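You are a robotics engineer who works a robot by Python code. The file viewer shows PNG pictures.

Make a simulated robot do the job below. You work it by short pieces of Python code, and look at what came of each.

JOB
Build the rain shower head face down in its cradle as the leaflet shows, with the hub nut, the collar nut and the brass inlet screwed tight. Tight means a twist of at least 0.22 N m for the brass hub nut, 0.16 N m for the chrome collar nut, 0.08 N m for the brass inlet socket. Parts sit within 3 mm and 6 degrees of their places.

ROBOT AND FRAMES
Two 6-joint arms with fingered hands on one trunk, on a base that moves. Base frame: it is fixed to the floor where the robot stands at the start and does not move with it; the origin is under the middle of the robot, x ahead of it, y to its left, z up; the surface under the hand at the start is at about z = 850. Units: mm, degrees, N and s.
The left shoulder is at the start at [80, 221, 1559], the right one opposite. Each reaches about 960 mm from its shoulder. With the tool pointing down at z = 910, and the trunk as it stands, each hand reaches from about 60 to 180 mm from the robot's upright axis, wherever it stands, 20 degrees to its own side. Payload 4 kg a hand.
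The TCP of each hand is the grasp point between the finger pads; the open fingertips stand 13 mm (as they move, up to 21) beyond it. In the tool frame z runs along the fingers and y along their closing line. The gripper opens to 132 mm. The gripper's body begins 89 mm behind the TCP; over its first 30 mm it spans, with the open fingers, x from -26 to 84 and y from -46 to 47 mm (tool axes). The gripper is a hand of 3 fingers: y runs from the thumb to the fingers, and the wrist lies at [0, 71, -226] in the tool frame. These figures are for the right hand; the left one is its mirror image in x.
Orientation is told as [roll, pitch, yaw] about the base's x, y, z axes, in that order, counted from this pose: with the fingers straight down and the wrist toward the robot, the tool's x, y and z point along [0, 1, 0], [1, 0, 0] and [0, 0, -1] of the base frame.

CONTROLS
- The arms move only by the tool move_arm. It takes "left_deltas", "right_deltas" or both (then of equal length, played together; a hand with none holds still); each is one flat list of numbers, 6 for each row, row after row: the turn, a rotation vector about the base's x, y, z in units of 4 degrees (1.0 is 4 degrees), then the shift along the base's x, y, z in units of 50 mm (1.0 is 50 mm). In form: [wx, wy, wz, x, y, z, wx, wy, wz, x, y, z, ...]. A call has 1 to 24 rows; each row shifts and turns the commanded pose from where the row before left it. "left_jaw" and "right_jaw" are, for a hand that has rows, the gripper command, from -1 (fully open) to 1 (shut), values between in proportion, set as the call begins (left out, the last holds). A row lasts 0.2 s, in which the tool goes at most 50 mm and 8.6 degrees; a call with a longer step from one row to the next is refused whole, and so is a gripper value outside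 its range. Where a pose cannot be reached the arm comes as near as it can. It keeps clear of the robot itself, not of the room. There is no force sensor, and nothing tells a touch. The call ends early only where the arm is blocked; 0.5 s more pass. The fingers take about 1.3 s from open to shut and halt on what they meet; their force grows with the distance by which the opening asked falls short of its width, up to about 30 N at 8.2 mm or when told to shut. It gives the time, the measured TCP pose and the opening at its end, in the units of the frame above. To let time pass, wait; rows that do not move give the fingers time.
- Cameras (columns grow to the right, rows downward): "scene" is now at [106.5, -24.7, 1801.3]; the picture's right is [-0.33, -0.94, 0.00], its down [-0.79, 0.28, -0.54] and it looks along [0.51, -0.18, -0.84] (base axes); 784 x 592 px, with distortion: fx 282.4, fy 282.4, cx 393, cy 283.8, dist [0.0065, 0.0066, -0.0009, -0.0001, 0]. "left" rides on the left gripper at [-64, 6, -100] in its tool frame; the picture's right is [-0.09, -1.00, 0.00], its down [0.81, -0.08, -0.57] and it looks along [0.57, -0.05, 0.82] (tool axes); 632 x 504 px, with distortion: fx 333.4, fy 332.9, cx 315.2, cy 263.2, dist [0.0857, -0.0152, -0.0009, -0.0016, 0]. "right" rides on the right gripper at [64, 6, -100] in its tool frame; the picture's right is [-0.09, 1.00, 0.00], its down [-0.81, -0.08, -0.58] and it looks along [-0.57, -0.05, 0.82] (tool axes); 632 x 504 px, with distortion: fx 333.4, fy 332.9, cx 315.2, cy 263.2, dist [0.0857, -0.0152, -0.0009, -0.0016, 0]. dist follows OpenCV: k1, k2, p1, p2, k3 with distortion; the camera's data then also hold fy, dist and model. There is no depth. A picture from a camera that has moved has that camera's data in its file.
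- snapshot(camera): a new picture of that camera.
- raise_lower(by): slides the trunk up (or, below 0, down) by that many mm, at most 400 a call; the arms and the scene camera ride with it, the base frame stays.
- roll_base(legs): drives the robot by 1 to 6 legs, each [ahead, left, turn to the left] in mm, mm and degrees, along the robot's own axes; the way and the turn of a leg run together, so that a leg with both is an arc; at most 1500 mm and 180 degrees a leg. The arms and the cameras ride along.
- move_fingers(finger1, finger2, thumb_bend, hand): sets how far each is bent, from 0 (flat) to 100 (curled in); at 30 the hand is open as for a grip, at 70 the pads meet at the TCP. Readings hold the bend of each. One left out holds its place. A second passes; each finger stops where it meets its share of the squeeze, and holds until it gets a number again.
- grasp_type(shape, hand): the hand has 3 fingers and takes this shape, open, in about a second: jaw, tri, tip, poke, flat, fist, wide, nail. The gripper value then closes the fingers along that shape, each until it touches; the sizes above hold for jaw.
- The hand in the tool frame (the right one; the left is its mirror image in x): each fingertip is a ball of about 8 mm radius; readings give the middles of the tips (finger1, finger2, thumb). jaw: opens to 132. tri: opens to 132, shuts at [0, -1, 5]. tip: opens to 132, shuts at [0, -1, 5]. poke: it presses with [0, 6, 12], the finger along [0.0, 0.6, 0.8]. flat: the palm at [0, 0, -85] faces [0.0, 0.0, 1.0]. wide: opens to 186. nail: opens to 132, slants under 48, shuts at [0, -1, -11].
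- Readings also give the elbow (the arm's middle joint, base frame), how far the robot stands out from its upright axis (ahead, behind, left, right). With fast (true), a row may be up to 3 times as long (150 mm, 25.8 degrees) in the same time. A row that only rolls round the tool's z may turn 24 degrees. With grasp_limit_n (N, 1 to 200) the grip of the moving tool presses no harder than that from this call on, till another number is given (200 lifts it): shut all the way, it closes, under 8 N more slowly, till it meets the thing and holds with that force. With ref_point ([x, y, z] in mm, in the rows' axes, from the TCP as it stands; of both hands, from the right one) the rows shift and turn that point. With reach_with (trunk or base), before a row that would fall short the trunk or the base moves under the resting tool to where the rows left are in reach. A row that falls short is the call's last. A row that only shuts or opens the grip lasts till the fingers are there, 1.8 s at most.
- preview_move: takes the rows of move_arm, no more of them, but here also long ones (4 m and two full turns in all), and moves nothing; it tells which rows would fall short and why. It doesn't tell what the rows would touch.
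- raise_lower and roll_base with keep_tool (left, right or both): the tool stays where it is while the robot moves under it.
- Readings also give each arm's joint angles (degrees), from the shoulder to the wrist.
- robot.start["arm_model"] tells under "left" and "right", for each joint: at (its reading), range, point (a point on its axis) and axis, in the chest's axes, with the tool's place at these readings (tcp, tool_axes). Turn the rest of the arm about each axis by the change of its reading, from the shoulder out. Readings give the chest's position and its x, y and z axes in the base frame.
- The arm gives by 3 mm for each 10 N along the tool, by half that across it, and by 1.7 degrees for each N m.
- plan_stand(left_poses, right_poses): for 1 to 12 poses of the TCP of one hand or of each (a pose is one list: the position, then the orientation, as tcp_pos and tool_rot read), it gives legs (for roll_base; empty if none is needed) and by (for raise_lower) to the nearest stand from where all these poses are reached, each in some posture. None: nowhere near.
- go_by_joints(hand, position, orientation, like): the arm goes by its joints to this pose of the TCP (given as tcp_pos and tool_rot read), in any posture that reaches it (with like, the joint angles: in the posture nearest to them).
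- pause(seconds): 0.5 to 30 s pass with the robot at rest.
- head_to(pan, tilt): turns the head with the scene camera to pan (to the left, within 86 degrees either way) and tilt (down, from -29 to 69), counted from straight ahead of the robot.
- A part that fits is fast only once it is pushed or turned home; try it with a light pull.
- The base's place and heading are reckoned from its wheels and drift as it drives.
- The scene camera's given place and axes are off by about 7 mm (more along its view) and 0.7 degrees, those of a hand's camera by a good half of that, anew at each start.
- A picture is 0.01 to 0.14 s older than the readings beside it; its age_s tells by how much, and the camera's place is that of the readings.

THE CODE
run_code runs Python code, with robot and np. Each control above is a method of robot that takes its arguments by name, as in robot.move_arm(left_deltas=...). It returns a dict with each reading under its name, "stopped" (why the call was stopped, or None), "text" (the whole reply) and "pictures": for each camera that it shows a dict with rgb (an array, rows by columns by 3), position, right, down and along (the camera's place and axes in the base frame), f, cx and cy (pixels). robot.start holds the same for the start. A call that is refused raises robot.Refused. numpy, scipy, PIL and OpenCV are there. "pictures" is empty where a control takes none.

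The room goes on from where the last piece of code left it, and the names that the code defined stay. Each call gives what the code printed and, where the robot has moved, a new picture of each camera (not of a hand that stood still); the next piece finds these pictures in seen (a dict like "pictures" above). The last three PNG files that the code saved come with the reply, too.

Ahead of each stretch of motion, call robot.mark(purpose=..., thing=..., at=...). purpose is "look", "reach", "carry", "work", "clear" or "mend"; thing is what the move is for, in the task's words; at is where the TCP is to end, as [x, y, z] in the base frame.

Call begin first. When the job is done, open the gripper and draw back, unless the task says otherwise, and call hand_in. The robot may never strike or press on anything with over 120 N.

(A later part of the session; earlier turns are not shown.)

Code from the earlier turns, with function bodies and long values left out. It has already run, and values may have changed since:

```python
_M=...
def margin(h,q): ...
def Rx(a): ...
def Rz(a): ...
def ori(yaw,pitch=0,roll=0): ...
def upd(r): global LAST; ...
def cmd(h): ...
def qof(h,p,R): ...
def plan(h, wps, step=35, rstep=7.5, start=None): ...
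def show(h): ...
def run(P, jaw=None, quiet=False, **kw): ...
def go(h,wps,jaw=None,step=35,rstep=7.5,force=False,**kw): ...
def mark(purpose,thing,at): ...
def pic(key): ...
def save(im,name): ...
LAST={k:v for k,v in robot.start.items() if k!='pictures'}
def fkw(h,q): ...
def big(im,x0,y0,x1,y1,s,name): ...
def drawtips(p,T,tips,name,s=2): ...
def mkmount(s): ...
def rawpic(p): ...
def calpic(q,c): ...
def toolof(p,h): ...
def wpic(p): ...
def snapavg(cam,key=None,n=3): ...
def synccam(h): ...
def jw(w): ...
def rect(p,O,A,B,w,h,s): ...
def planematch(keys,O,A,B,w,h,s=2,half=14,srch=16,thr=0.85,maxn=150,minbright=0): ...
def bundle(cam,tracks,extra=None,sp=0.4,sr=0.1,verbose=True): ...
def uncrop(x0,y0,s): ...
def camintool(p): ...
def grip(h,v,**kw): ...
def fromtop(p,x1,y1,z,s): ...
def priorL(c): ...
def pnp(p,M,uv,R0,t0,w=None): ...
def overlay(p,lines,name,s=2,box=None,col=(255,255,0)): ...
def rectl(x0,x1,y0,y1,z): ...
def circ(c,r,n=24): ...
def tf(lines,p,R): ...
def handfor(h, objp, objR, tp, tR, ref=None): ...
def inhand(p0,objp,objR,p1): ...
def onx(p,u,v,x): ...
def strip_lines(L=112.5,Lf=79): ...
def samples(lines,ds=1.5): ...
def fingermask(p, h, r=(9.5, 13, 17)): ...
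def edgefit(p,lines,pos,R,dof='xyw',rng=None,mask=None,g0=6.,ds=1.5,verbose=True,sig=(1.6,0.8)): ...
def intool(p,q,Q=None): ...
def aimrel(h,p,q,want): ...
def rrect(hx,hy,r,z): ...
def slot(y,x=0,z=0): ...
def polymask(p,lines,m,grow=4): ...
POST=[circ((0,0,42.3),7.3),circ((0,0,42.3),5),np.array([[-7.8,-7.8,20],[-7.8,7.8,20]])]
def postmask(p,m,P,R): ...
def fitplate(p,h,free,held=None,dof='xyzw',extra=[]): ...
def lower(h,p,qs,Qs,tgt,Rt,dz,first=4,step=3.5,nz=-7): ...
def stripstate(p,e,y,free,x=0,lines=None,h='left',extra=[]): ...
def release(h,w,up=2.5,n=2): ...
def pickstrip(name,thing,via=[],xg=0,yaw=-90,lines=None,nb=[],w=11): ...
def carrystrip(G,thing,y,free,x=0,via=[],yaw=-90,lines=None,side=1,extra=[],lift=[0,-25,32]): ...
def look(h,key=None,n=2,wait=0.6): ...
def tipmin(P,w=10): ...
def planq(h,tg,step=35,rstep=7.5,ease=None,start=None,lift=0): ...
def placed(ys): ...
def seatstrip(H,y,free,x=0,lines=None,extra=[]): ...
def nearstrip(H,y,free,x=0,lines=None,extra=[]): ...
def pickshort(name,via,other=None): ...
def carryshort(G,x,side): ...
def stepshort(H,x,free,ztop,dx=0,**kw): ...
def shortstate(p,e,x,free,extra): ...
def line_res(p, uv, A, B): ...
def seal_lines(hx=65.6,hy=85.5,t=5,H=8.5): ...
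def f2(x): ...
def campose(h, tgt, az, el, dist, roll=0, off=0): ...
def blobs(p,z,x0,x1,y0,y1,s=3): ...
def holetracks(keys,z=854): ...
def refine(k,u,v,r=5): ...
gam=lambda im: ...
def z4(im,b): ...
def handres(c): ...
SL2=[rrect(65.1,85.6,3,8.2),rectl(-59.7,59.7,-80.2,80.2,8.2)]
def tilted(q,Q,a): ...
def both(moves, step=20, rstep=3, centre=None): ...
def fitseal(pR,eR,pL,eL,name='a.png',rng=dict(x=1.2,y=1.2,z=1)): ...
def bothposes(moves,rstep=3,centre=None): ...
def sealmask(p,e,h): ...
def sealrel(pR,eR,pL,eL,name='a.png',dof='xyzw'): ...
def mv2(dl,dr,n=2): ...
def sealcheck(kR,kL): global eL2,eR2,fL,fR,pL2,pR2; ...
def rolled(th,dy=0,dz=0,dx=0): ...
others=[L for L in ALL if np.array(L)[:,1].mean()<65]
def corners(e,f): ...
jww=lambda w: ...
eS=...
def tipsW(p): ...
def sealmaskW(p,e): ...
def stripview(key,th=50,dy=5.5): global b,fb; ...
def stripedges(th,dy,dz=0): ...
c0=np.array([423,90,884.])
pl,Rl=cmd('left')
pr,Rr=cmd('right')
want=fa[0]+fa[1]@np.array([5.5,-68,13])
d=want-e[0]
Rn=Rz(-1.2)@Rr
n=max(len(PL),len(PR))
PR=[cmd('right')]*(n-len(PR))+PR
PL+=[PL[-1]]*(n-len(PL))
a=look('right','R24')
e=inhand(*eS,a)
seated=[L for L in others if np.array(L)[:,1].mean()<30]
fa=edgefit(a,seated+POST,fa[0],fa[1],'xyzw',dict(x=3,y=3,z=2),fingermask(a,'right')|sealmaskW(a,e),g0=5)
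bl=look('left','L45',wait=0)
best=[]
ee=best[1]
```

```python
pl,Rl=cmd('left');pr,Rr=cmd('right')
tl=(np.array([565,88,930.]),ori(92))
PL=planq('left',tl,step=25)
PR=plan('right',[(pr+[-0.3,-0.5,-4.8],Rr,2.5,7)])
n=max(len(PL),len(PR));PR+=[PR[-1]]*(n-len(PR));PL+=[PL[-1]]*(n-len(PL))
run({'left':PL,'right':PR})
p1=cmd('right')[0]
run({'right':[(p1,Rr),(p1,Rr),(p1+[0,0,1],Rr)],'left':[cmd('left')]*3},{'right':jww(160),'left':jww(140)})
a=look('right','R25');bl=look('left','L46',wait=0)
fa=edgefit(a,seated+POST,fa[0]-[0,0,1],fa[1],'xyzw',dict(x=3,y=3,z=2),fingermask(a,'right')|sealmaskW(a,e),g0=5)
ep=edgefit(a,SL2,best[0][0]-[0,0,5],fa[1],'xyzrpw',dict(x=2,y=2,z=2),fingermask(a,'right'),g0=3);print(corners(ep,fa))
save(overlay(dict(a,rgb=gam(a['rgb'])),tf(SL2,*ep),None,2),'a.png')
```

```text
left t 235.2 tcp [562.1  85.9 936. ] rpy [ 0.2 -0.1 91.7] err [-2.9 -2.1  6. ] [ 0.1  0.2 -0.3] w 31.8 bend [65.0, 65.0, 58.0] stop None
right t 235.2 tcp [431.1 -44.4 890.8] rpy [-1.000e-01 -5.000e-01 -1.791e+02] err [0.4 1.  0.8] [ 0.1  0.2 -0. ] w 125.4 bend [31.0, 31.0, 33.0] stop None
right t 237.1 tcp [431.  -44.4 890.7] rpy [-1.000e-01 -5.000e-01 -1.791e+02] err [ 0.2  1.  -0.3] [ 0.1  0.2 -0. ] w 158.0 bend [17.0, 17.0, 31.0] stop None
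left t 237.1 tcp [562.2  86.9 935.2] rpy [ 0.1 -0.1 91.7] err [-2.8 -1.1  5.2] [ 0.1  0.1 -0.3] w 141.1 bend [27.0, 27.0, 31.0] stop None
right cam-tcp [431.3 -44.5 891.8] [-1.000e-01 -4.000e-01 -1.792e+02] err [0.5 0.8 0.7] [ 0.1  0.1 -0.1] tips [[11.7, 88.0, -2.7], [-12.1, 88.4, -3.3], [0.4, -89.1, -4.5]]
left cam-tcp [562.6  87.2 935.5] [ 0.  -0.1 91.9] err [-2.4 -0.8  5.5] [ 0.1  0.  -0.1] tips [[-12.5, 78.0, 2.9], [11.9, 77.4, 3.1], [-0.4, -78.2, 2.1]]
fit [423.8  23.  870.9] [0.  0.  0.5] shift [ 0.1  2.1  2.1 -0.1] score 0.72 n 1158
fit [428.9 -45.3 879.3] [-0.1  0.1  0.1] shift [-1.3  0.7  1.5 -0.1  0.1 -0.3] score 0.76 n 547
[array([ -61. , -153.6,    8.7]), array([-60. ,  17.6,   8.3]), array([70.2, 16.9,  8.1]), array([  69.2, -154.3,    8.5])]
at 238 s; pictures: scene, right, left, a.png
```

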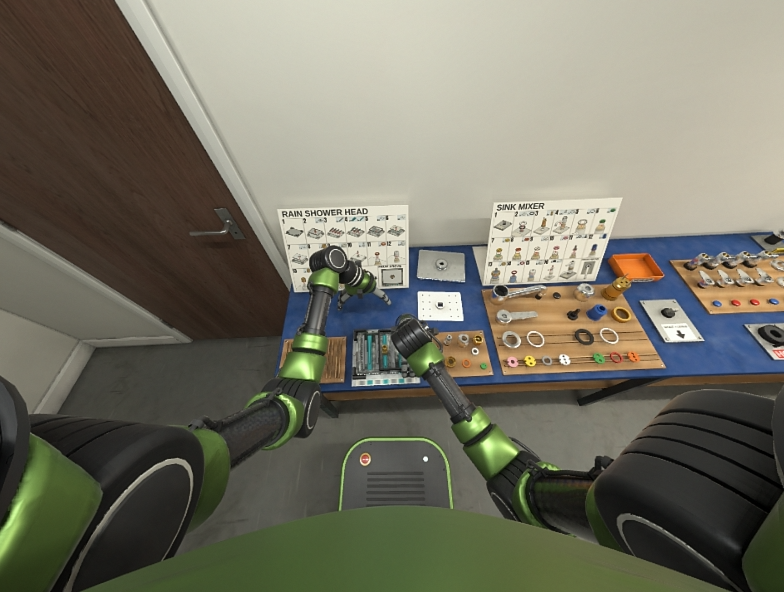

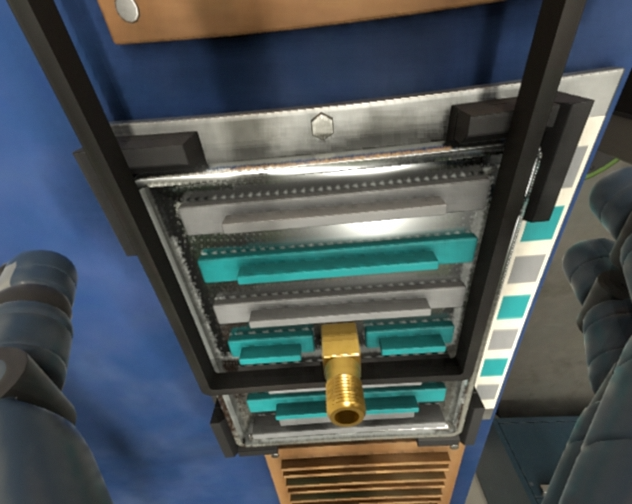

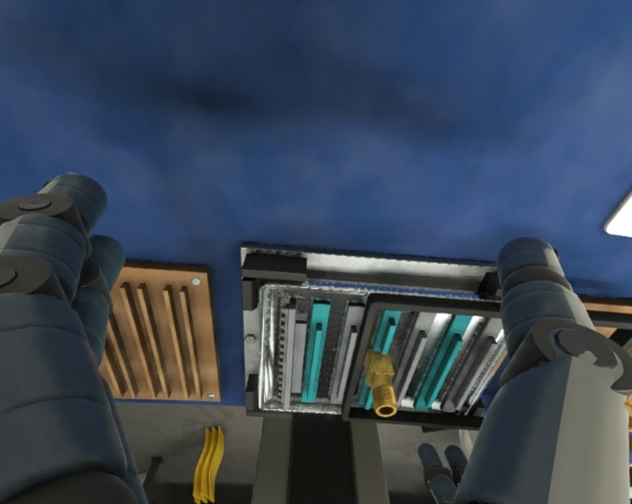

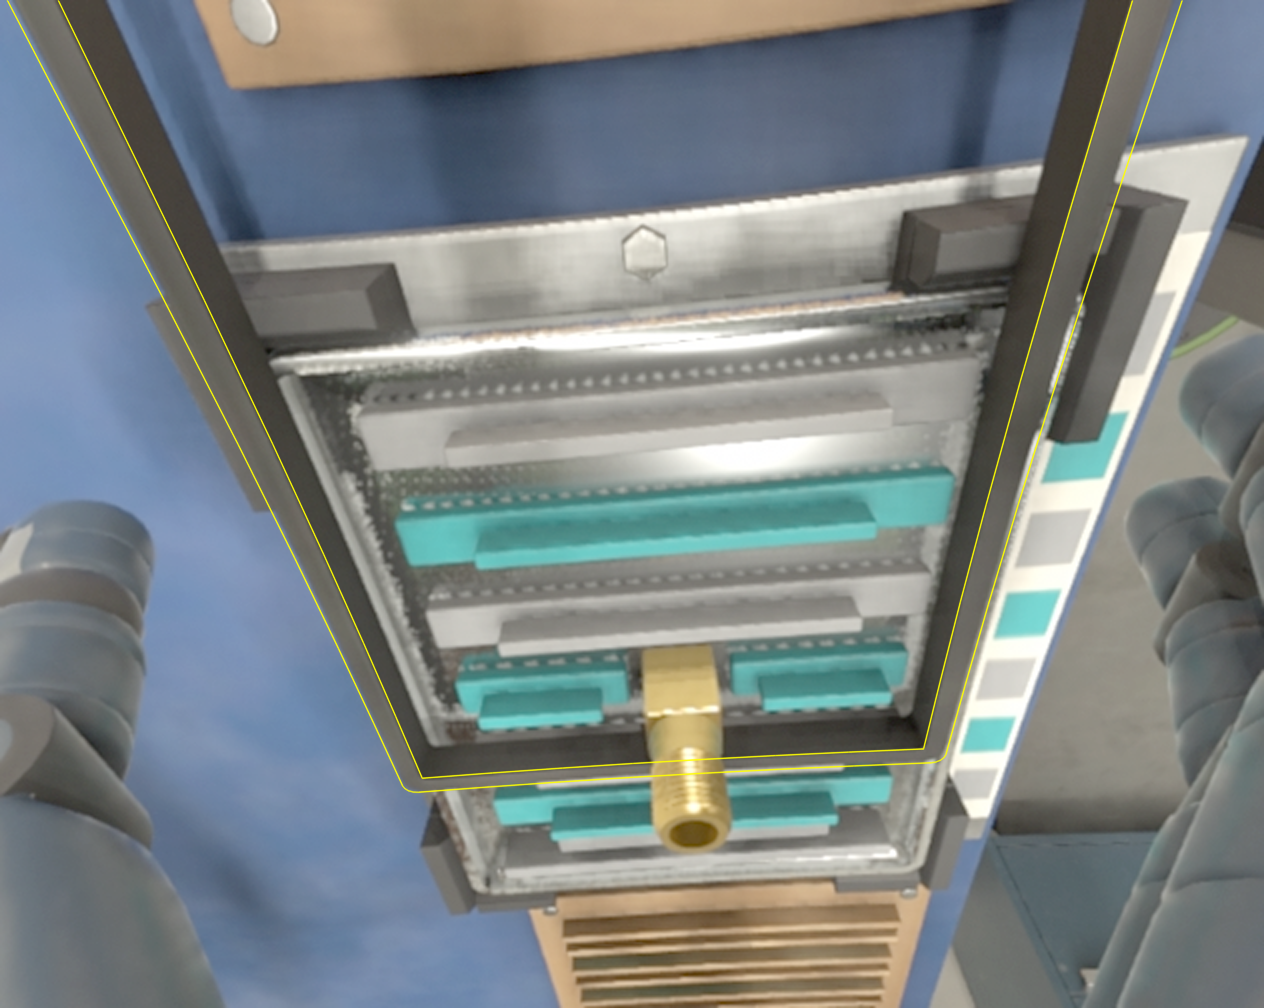

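```python
PF=(np.array([423.7,22.0,868.8]),Rz(0.8))
gm=np.array([-6,0,4.5])
def endpose(c,roll,yaw=5.4,F=None):
    F=F or PF
    R=F[1]@Rx(roll)@ori(180+yaw,0.4)
    return F[0]+F[1]@np.array(c,float)-R@gm,R
tg=endpose([0,67.2,14.7+11],10)
mark('mend','outer grey strip',endpose([0,67.2,14.7],10)[0])
pr,Rr=cmd('right')
P=plan('right',[(pr+[-2,8,14],Rr,14,7),(tg[0]+[0,-20,4],tg[1],28,5),(tg[0],tg[1],14,5)])
run({'right':P})
upd(robot.move_fingers(finger2=32,thumb_bend=32,hand='right'))
a=look('right','R26',wait=0);bl=look('left','L47',wait=0)
save(gam(a['rgb']),'a.png');big(gam(bl['rgb']),200,200,420,440,4,'b.png')
```

```text
right t 239.8 tcp [423.9  84.3 898.1] rpy [ -10.     0.4 -173.8] err [0.4 1.8 0.2] [-0.   0.1  0. ] w 158.0 bend [17.0, 17.0, 31.0] stop None
right cam-tcp [422.9  82.4 898.1] [ -10.     0.3 -174. ] err [-0.6 -0.1  0.2] [-0.   0.2 -0.2] tips [[11.7, 88.0, -2.7], [-11.7, 71.0, 5.7], [-0.5, -71.5, 4.3]]
left cam-tcp [562.6  87.5 935.5] [ 0.  -0.  91.9] err [-2.4 -0.5  5.5] [ 0.   0.  -0.1] tips [[-12.5, 78.0, 2.9], [11.9, 77.4, 3.1], [-0.4, -78.2, 2.1]]
at 241 s; pictures: scene, right, a.png, b.png
```

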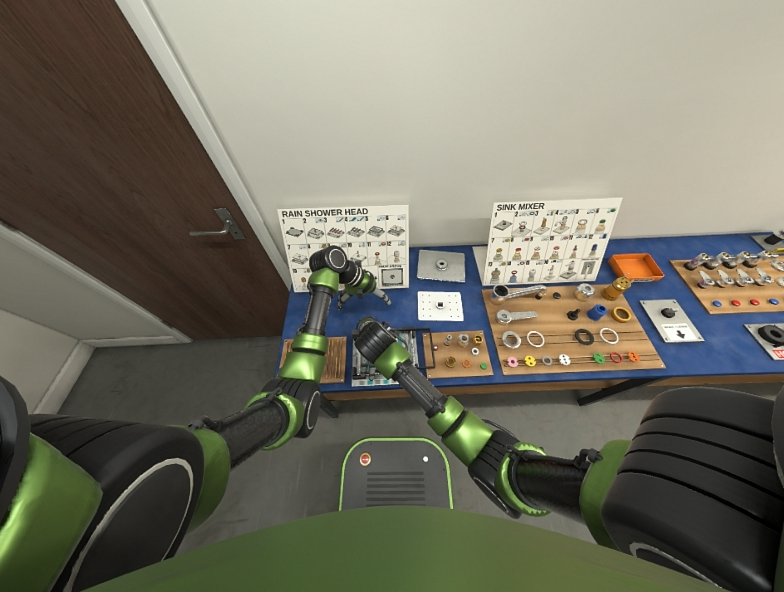

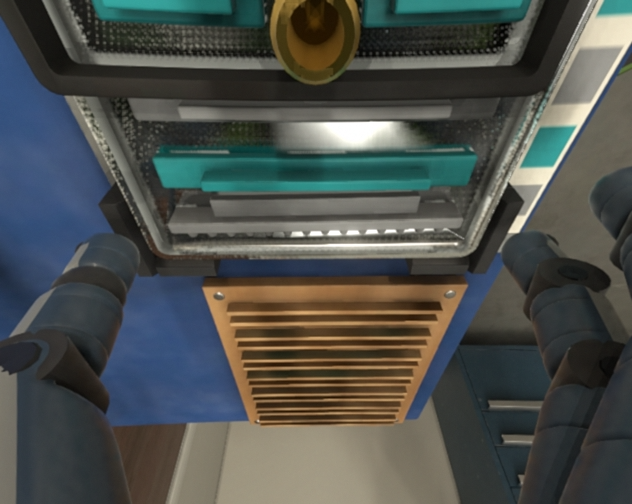

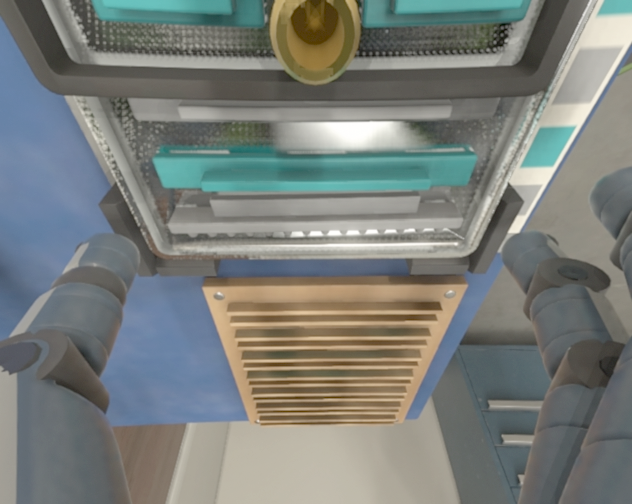

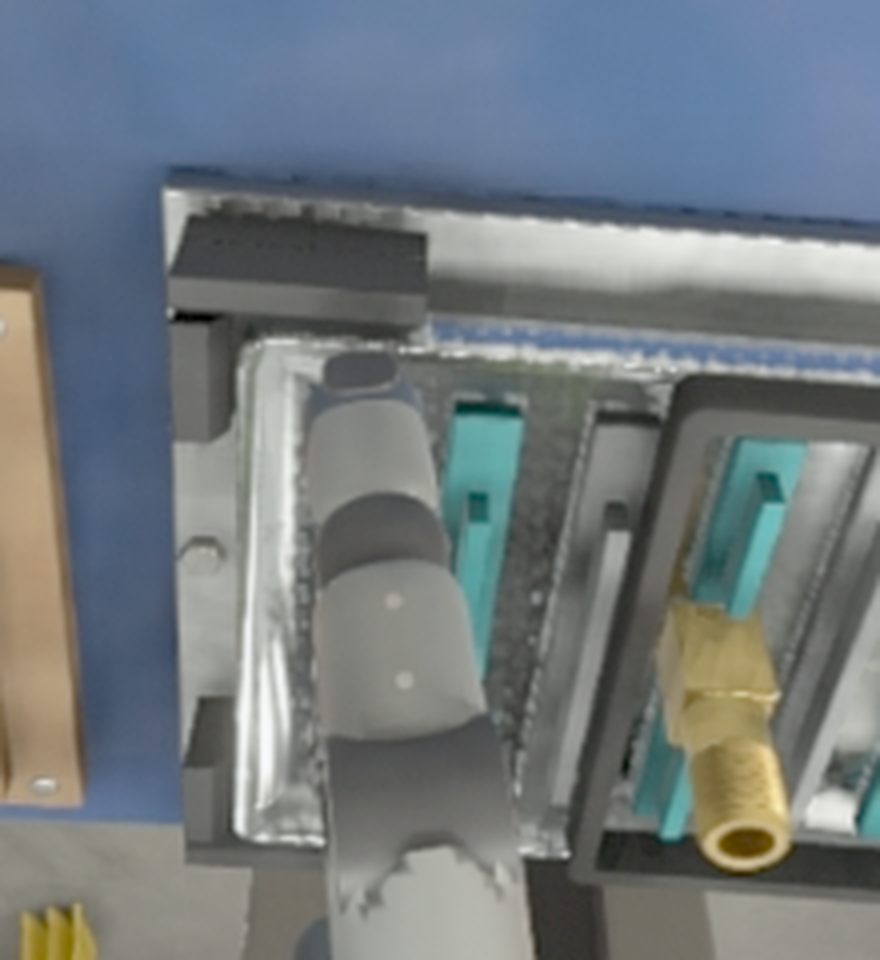

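```python
b46=pic('L46')
fl=edgefit(b46,others+POST,PF[0],Rz(1.5),'xyzw',dict(x=3,y=3,z=2),fingermask(b46,'left')|sealmaskW(b46,ep),g0=4)
near=[L for L in others if 10<np.array(L)[:,1].mean()<65 or abs(np.array(L)[:,1].mean())<2]
fa=edgefit(a,near,PF[0],PF[1],'xyzw',dict(x=3,y=3,z=2),fingermask(a,'right')|sealmaskW(a,ep),g0=5)
T=tipsW(a);print('tips in plate (right cam)',((T-fa[0])@fa[1]).round(1).tolist())
def ball(p,c,r=8):
    d=c-p['position'];d/=np.linalg.norm(d);u=np.cross(d,[0,0,1.]);u/=np.linalg.norm(u);v=np.cross(d,u);t=np.linspace(0,2*np.pi,25)
    return c+r*(np.outer(np.cos(t),u)+np.outer(np.sin(t),v))
Tl=(T-fa[0])@fa[1]@fl[1].T+fl[0]
box=(255,270,345,425)
save(np.hstack([overlay(dict(b46,rgb=gam(b46['rgb'])),[],None,6,box),overlay(dict(b46,rgb=gam(b46['rgb'])),tf(stripedges(90,2.6)+near,*fl),None,6,box),overlay(dict(bl,rgb=gam(bl['rgb'])),tf(stripedges(90,2.6),*fl)+[ball(bl,Tl[2])],None,6,box)]),'a.png')
save(overlay(dict(a,rgb=gam(a['rgb'])),tf(stripedges(90,2.6)+near,*fa)+[ball(a,t) for t in T],None,2.8,(60,80,580,320)),'b.png')
```

```text
fit [423.7  23.  869.2] [0.  0.  1.4] shift [-0.   1.   0.4 -0.1] score 0.84 n 1228
fit [422.4  21.3 870.3] [0.  0.  0.4] shift [-1.3 -0.7  1.5 -0.4] score 0.69 n 523
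tips in plate (right cam) [[-85.6, 40.7, 27.9], [-71.0, 66.7, 23.8], [72.0, 69.2, 24.1]]
at 241 s; pictures: a.png, b.png
```

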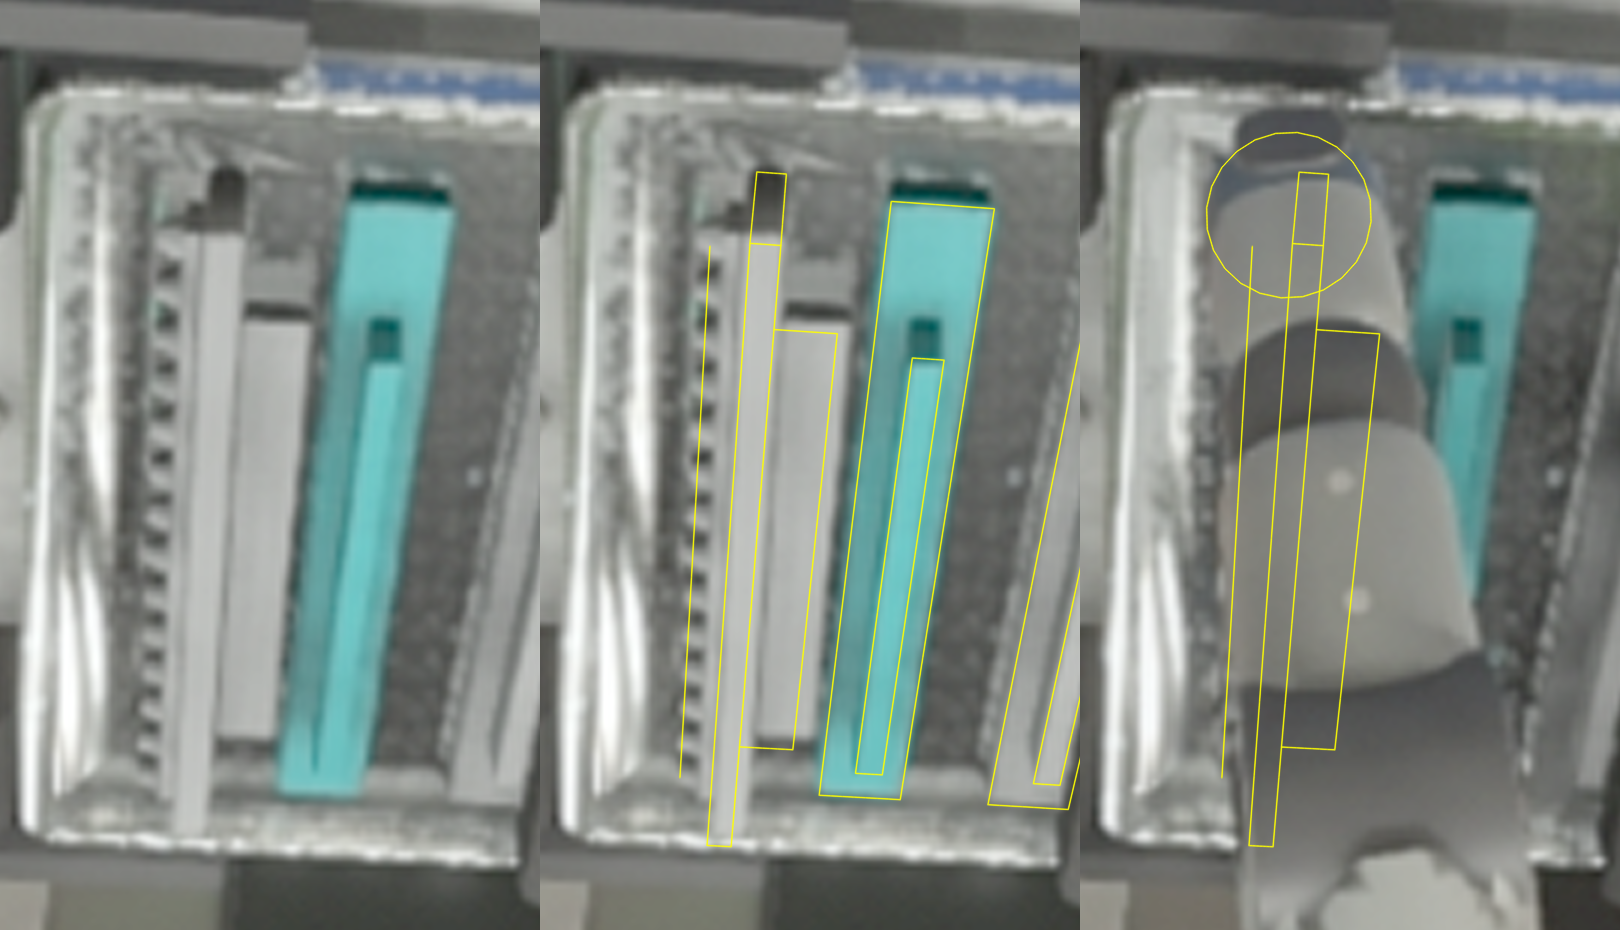

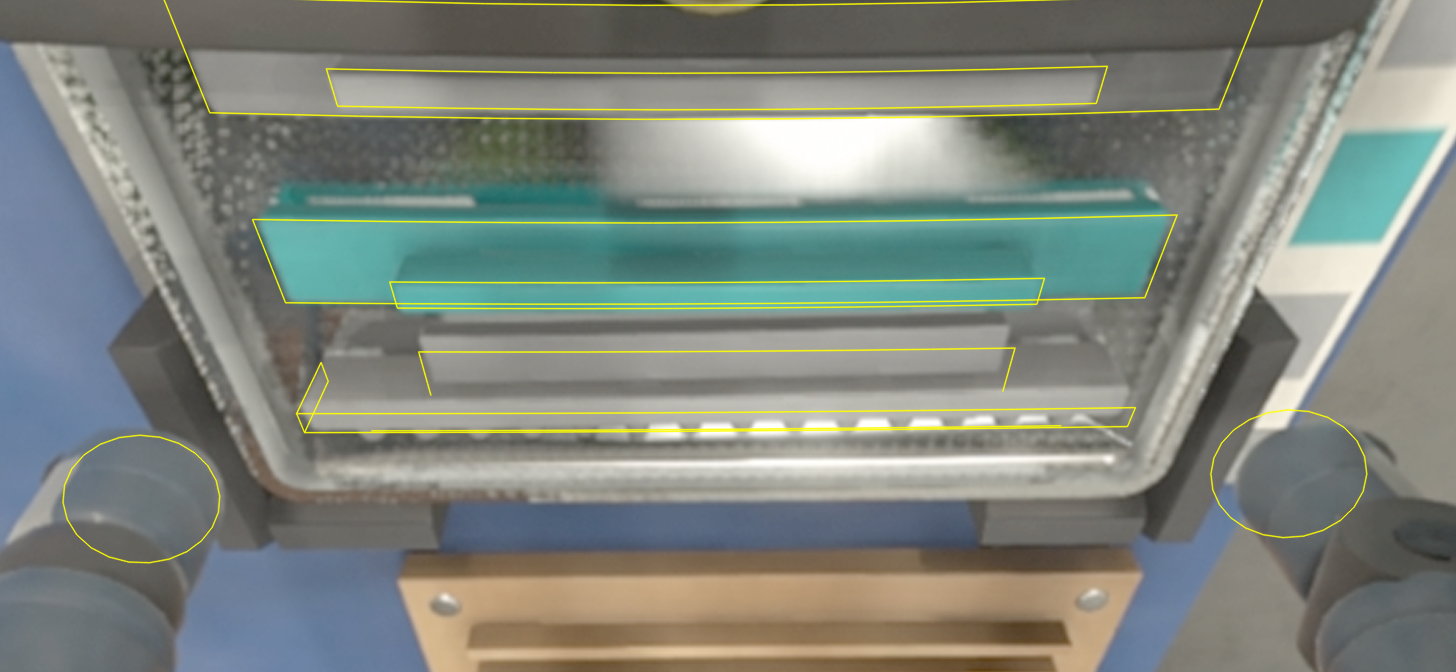

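```python
pr,Rr=cmd('right')
go('right',[(pr+[0,-1.4,-5],Rr,5,7),(pr+[0,-1.4,-9.3],Rr,2.5,7)])
def endview(kr,kl,th=90,dy=2.6,dz=-1.2):
    global a,bl,fa
    a=look('right',kr);bl=look('left',kl,wait=0)
    fa=edgefit(a,near,fa[0],fa[1],'xyzw',dict(x=3,y=3,z=1.5),fingermask(a,'right')|sealmaskW(a,ep),g0=5)
    T=tipsW(a);print('tips in plate (right cam)',((T-fa[0])@fa[1]).round(1).tolist())
    Tl=(T-fa[0])@fa[1]@fl[1].T+fl[0];box=(245,265,345,425)
    save(np.hstack([overlay(dict(bl,rgb=gam(bl['rgb'])),[],None,6,box),overlay(dict(bl,rgb=gam(bl['rgb'])),tf(stripedges(th,dy,dz)+near,*fl)+[ball(bl,Tl[2])],None,6,box)]),'a.png')
    save(np.vstack([overlay(dict(a,rgb=gam(a['rgb'])),L,None,2.6,(60,110,580,320)) for L in ([],tf(stripedges(th,dy,dz)+near,*fa)+[ball(a,t) for t in T])]),'b.png')
endview('R27','L48')
```

```text
right t 242.4 tcp [424.2  82.2 889.8] rpy [ -10.     0.4 -174. ] err [0.7 1.  1.2] [-0.   0.1 -0.2] w 145.7 bend [17.0, 32.0, 32.0] stop None
right cam-tcp [424.4  80.8 889.7] [ -10.     0.3 -174.1] err [ 1.  -0.3  1.1] [-0.   0.2 -0.2] tips [[11.7, 88.0, -2.7], [-11.7, 71.0, 5.7], [-0.5, -71.5, 4.3]]
left cam-tcp [562.5  87.5 935.5] [ 0.  -0.  91.9] err [-2.5 -0.5  5.5] [ 0.   0.  -0.1] tips [[-12.5, 78.0, 2.9], [11.9, 77.4, 3.1], [-0.4, -78.2, 2.1]]
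fit [422.7  21.6 871.8] [0.  0.  0.4] shift [ 0.3  0.2  1.4 -0. ] score 0.67 n 560
tips in plate (right cam) [[-84.3, 38.8, 18.0], [-69.7, 64.8, 13.9], [73.2, 67.4, 14.2]]
at 243 s; pictures: scene, right, a.png, b.png
```

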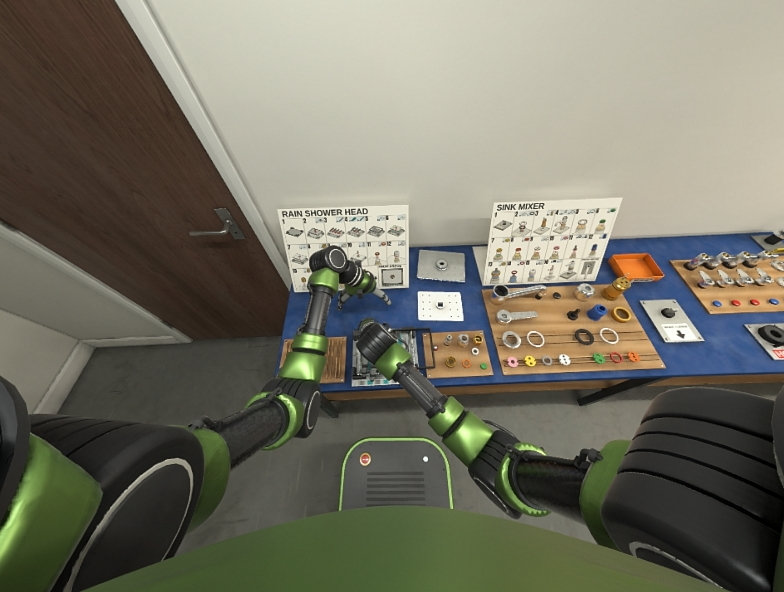

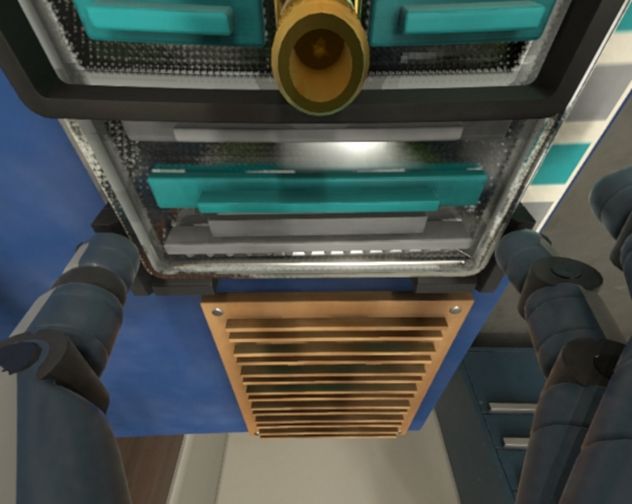

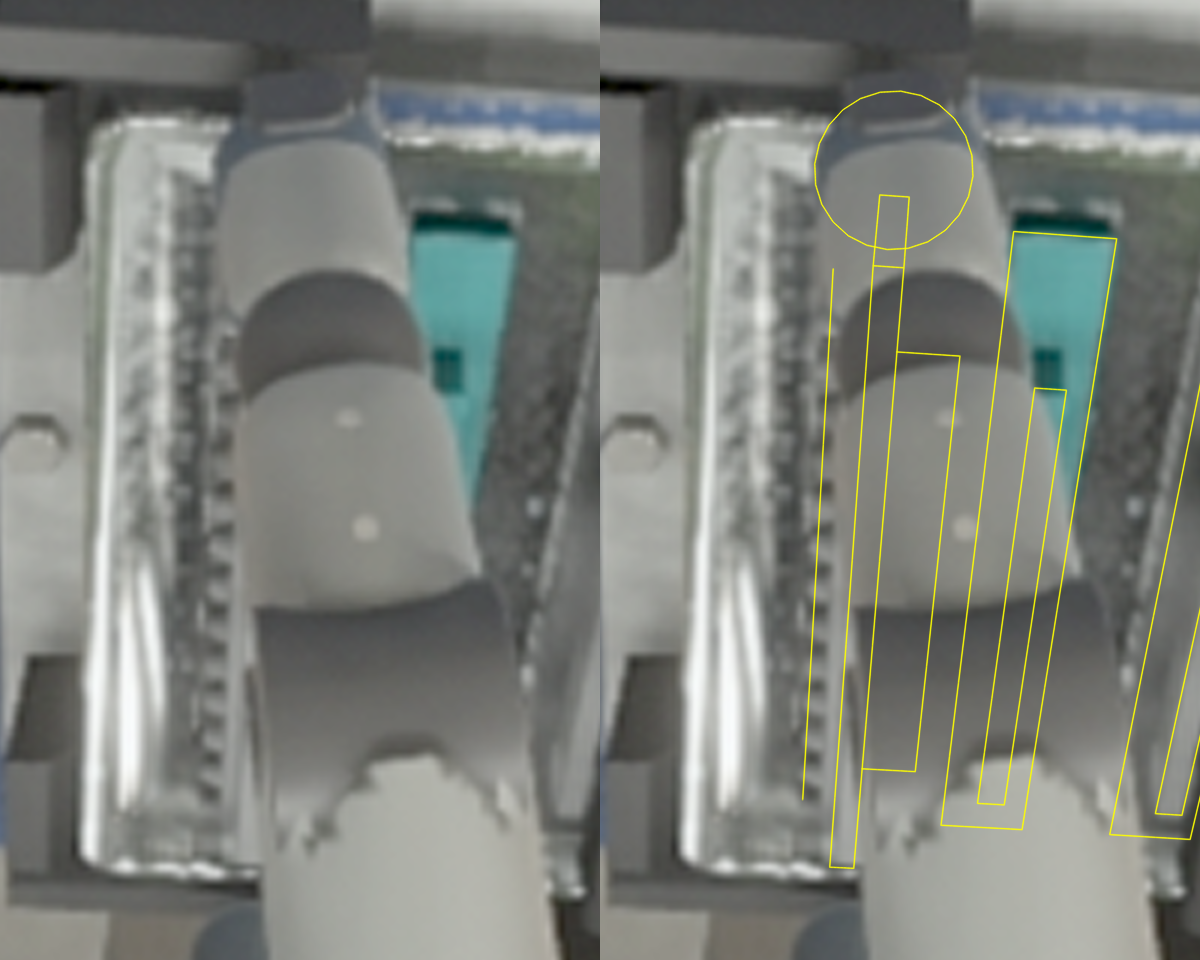

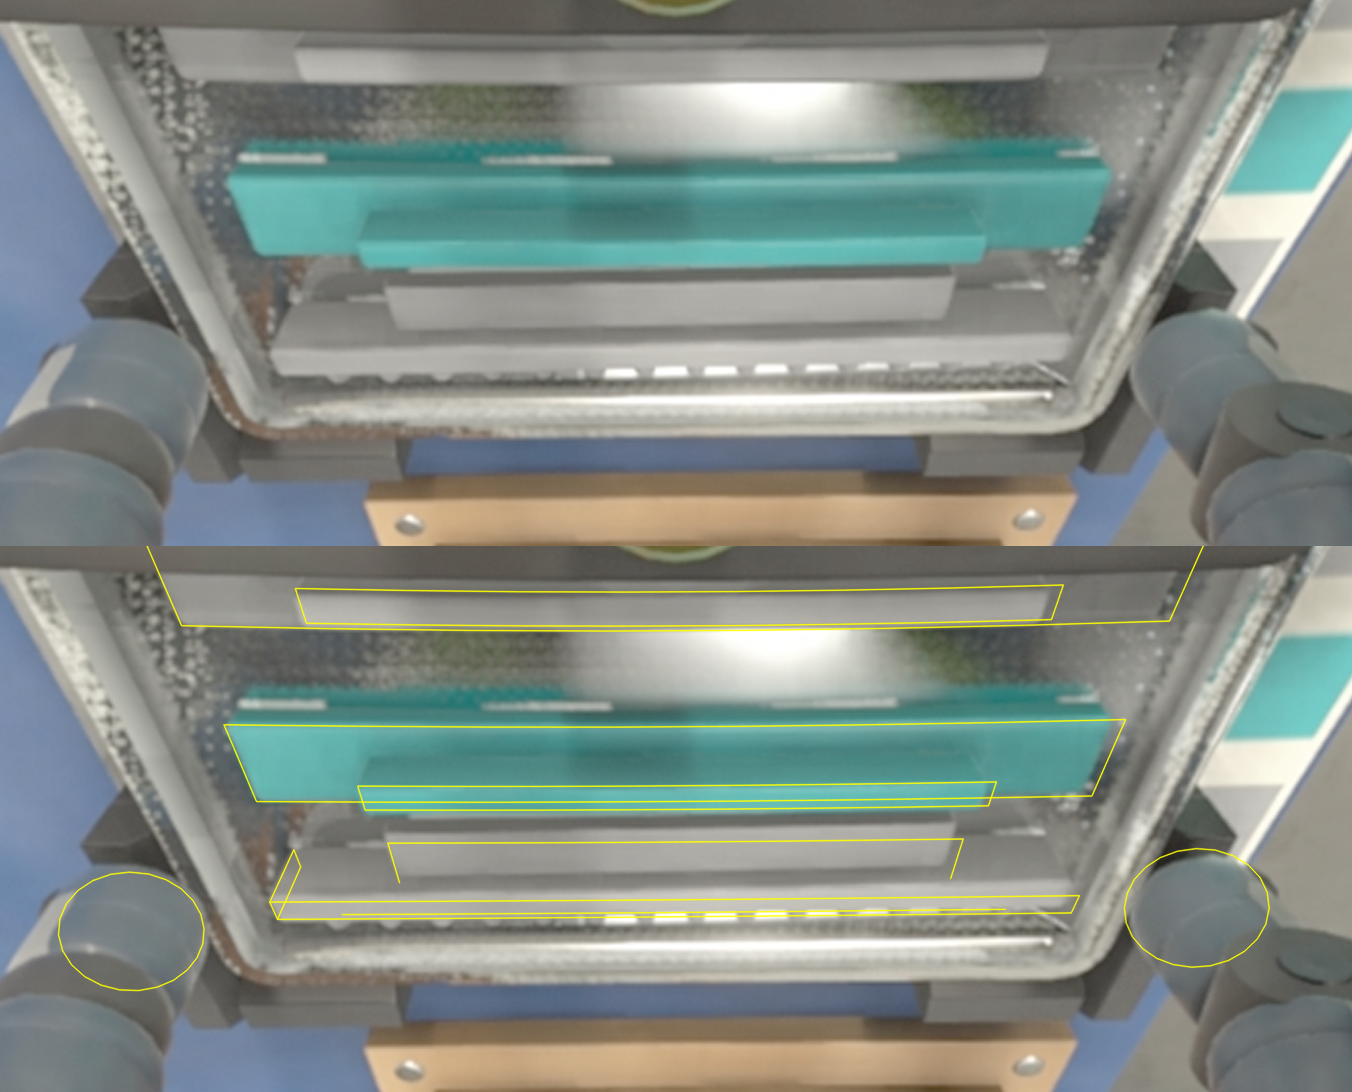

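```python
pr,Rr=cmd('right')
run({'right':[(pr+[-1.2,0.6,-1.8],Rr)]*2},quiet=True)
upd(robot.move_fingers(finger2=38.7,thumb_bend=38.7,hand='right'));show('right')
fa=(fa[0]-[0,0,2.5],fa[1])
endview('R28','L49')
```

```text
right t 244.9 tcp [422.7  81.9 887.9] rpy [ -10.1    0.4 -174.1] err [0.4 0.2 1.1] [ 0.1  0.2 -0.3] w 136.7 bend [17.0, 37.0, 37.0] stop None
right cam-tcp [423.2  81.7 887.1] [ -10.     0.4 -174.1] err [ 0.9 -0.1  0.4] [-0.   0.2 -0.3] tips [[11.7, 88.0, -2.7], [-11.7, 62.3, 4.9], [0.6, -61.9, 4.0]]
left cam-tcp [562.6  87.4 935.5] [ 0.  -0.  91.9] err [-2.4 -0.6  5.5] [ 0.   0.  -0.1] tips [[-12.5, 78.0, 2.9], [11.9, 77.4, 3.1], [-0.4, -78.2, 2.1]]
fit [422.2  20.9 871.2] [0.  0.  0.5] shift [-0.5 -0.6  2.   0.1] score 0.65 n 547
tips in plate (right cam) [[-85.0, 40.4, 15.9], [-61.7, 67.1, 12.7], [63.1, 66.7, 12.3]]
at 245 s; pictures: scene, right, a.png, b.png
```

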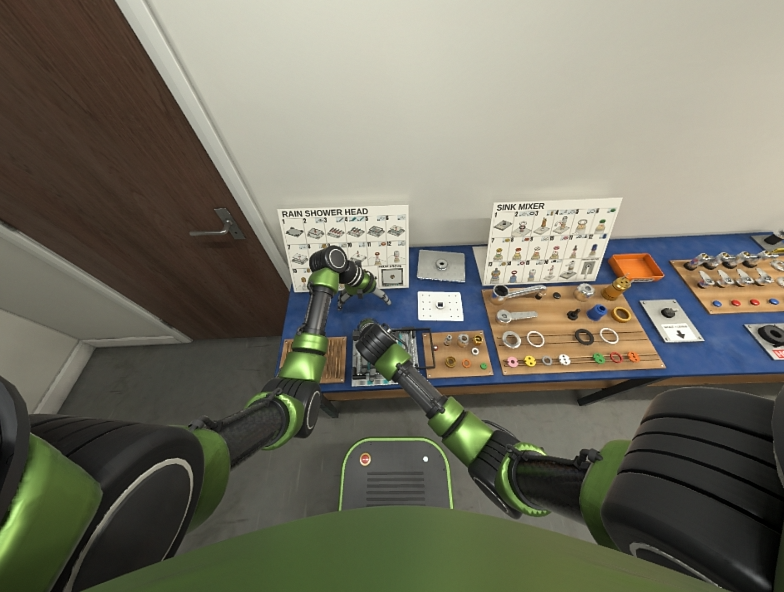

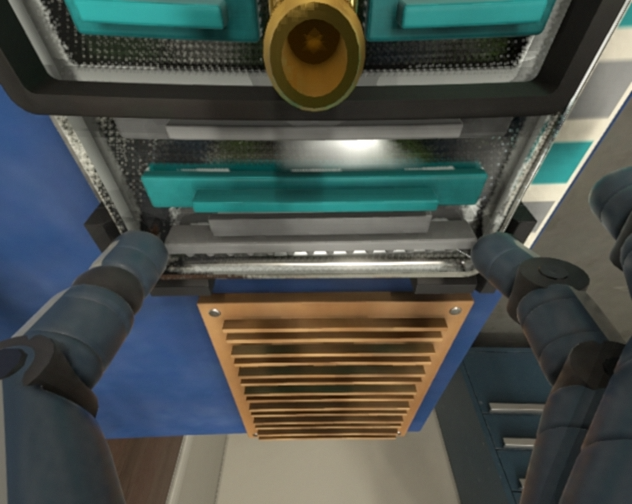

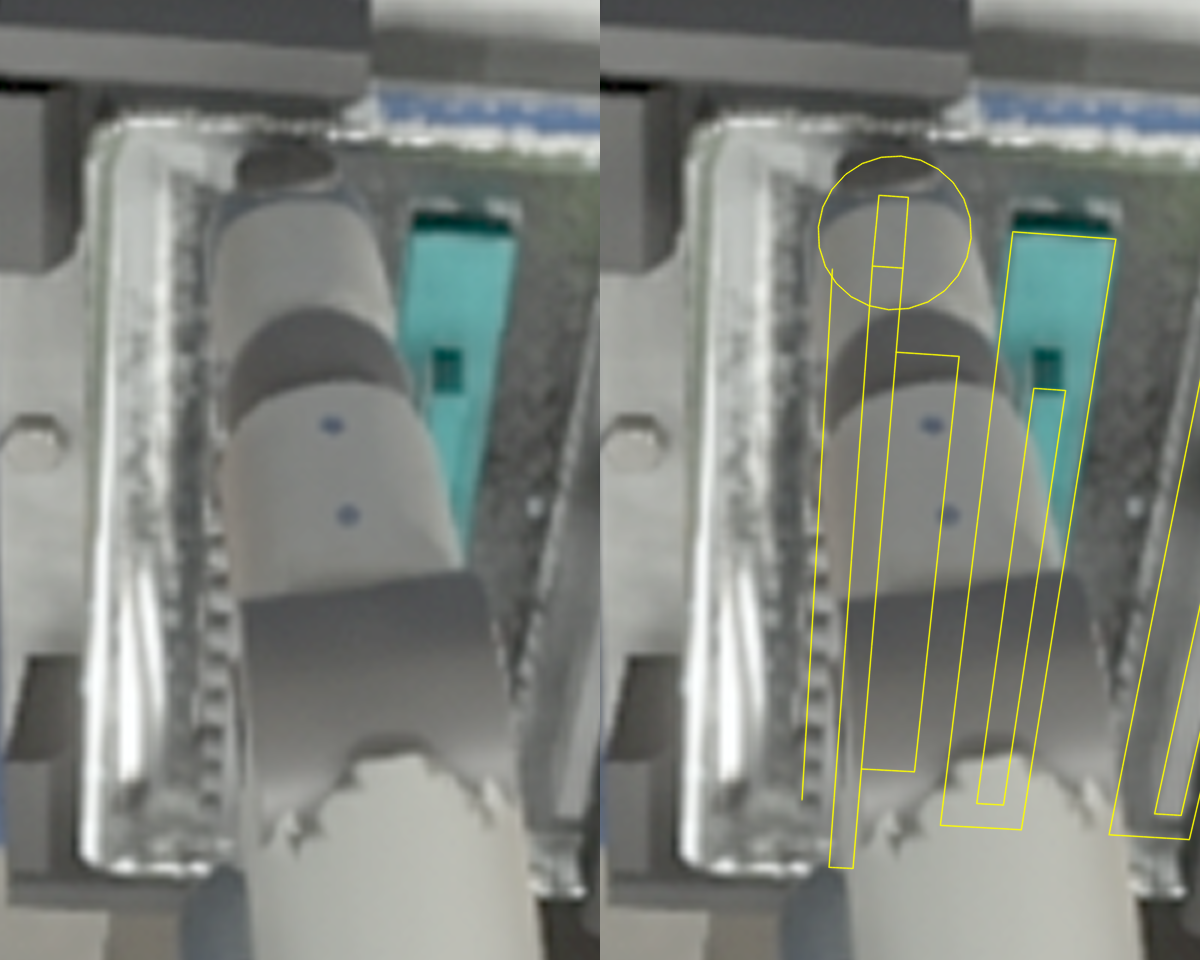

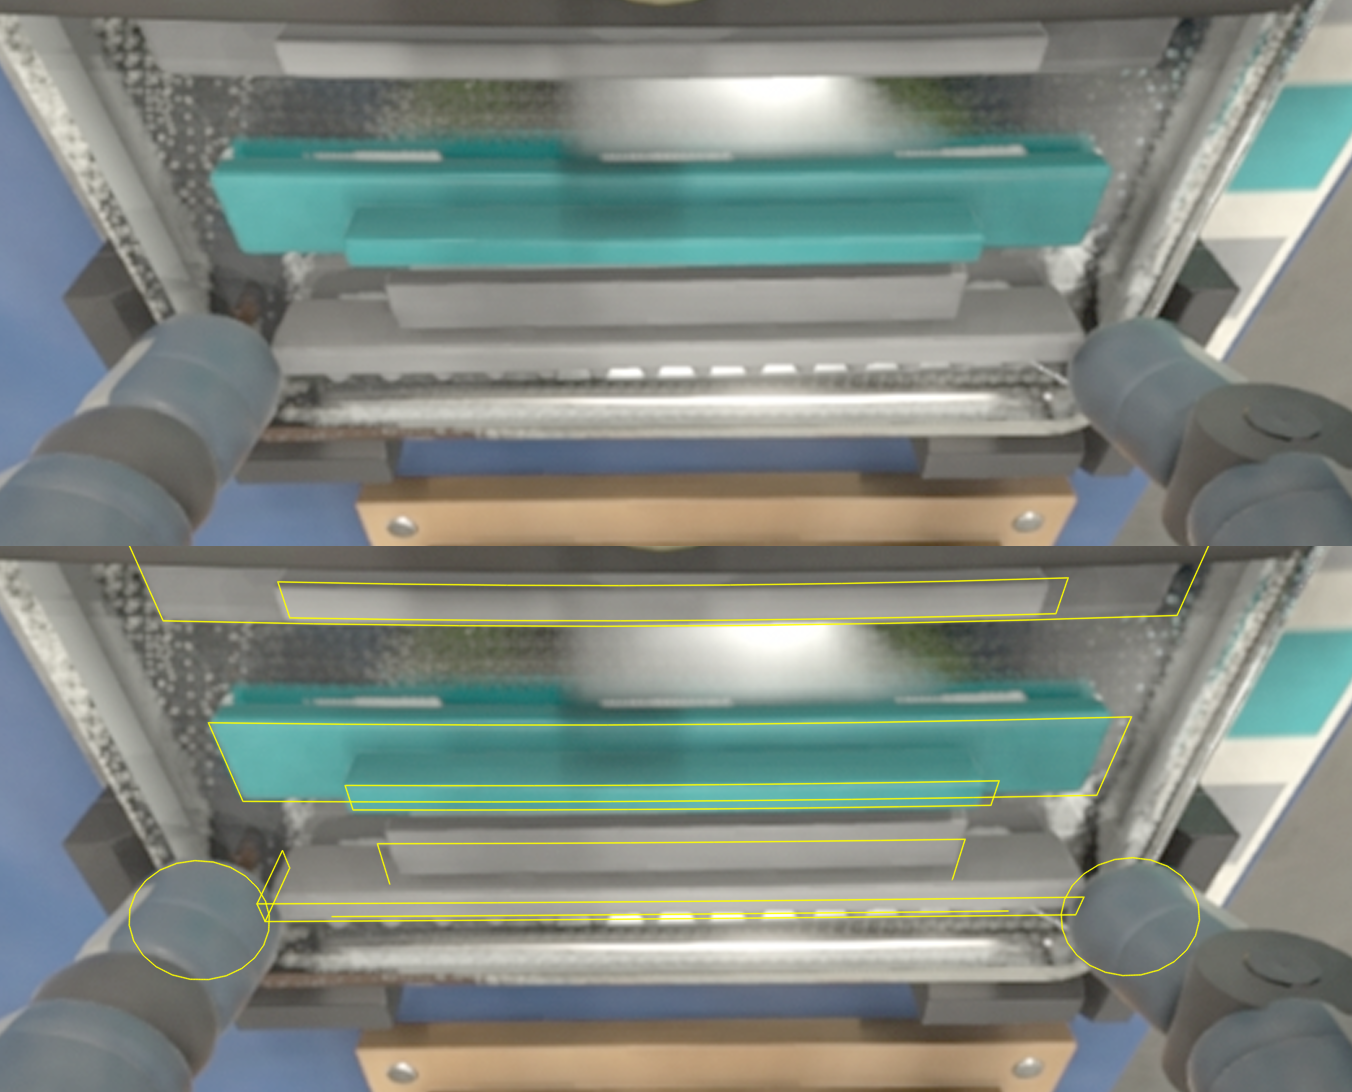

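```python
pg,Rg=cmd('right');ax0=pg+Rg@gm;a28=a
def rollpose(phi,dy,dz):
    Q=PF[1]@Rx(-phi)@PF[1].T
    R=Q@Rg;return ax0+PF[1]@np.array([0,dy,dz])-R@gm,R
P=[rollpose(0,0,2),rollpose(0,0,4),rollpose(6,1.2,4.5),rollpose(13,2.6,4.5),rollpose(20,4,4.5)]
run({'right':P})
a=look('right','R29');bl=look('left','L50',wait=0)
save(np.vstack([overlay(dict(x,rgb=gam(x['rgb'])),[],None,2.6,(60,130,580,330)) for x in (a28,a)]),'b.png')
save(overlay(dict(bl,rgb=gam(bl['rgb'])),[],None,6,(235,265,345,425)),'a.png')
```

```text
right t 247.1 tcp [422.9  87.8 892.3] rpy [   5.6   -1.  -173.7] err [ 0.7  0.5 -1.1] [4.3 0.1 0.2] w 135.1 bend [17.0, 38.0, 39.0] stop None
right cam-tcp [423.9  87.5 892.5] [   5.5   -1.  -173.7] err [ 1.7  0.2 -0.9] [4.4 0.1 0.2] tips [[11.7, 88.0, -2.7], [-11.7, 62.3, 4.9], [0.6, -61.9, 4.0]]
left cam-tcp [562.4  87.6 935.8] [ 0.  -0.  91.9] err [-2.6 -0.4  5.8] [ 0.   0.  -0.1] tips [[-12.5, 78.0, 2.9], [11.9, 77.4, 3.1], [-0.4, -78.2, 2.1]]
at 248 s; pictures: scene, right, b.png, a.png
```

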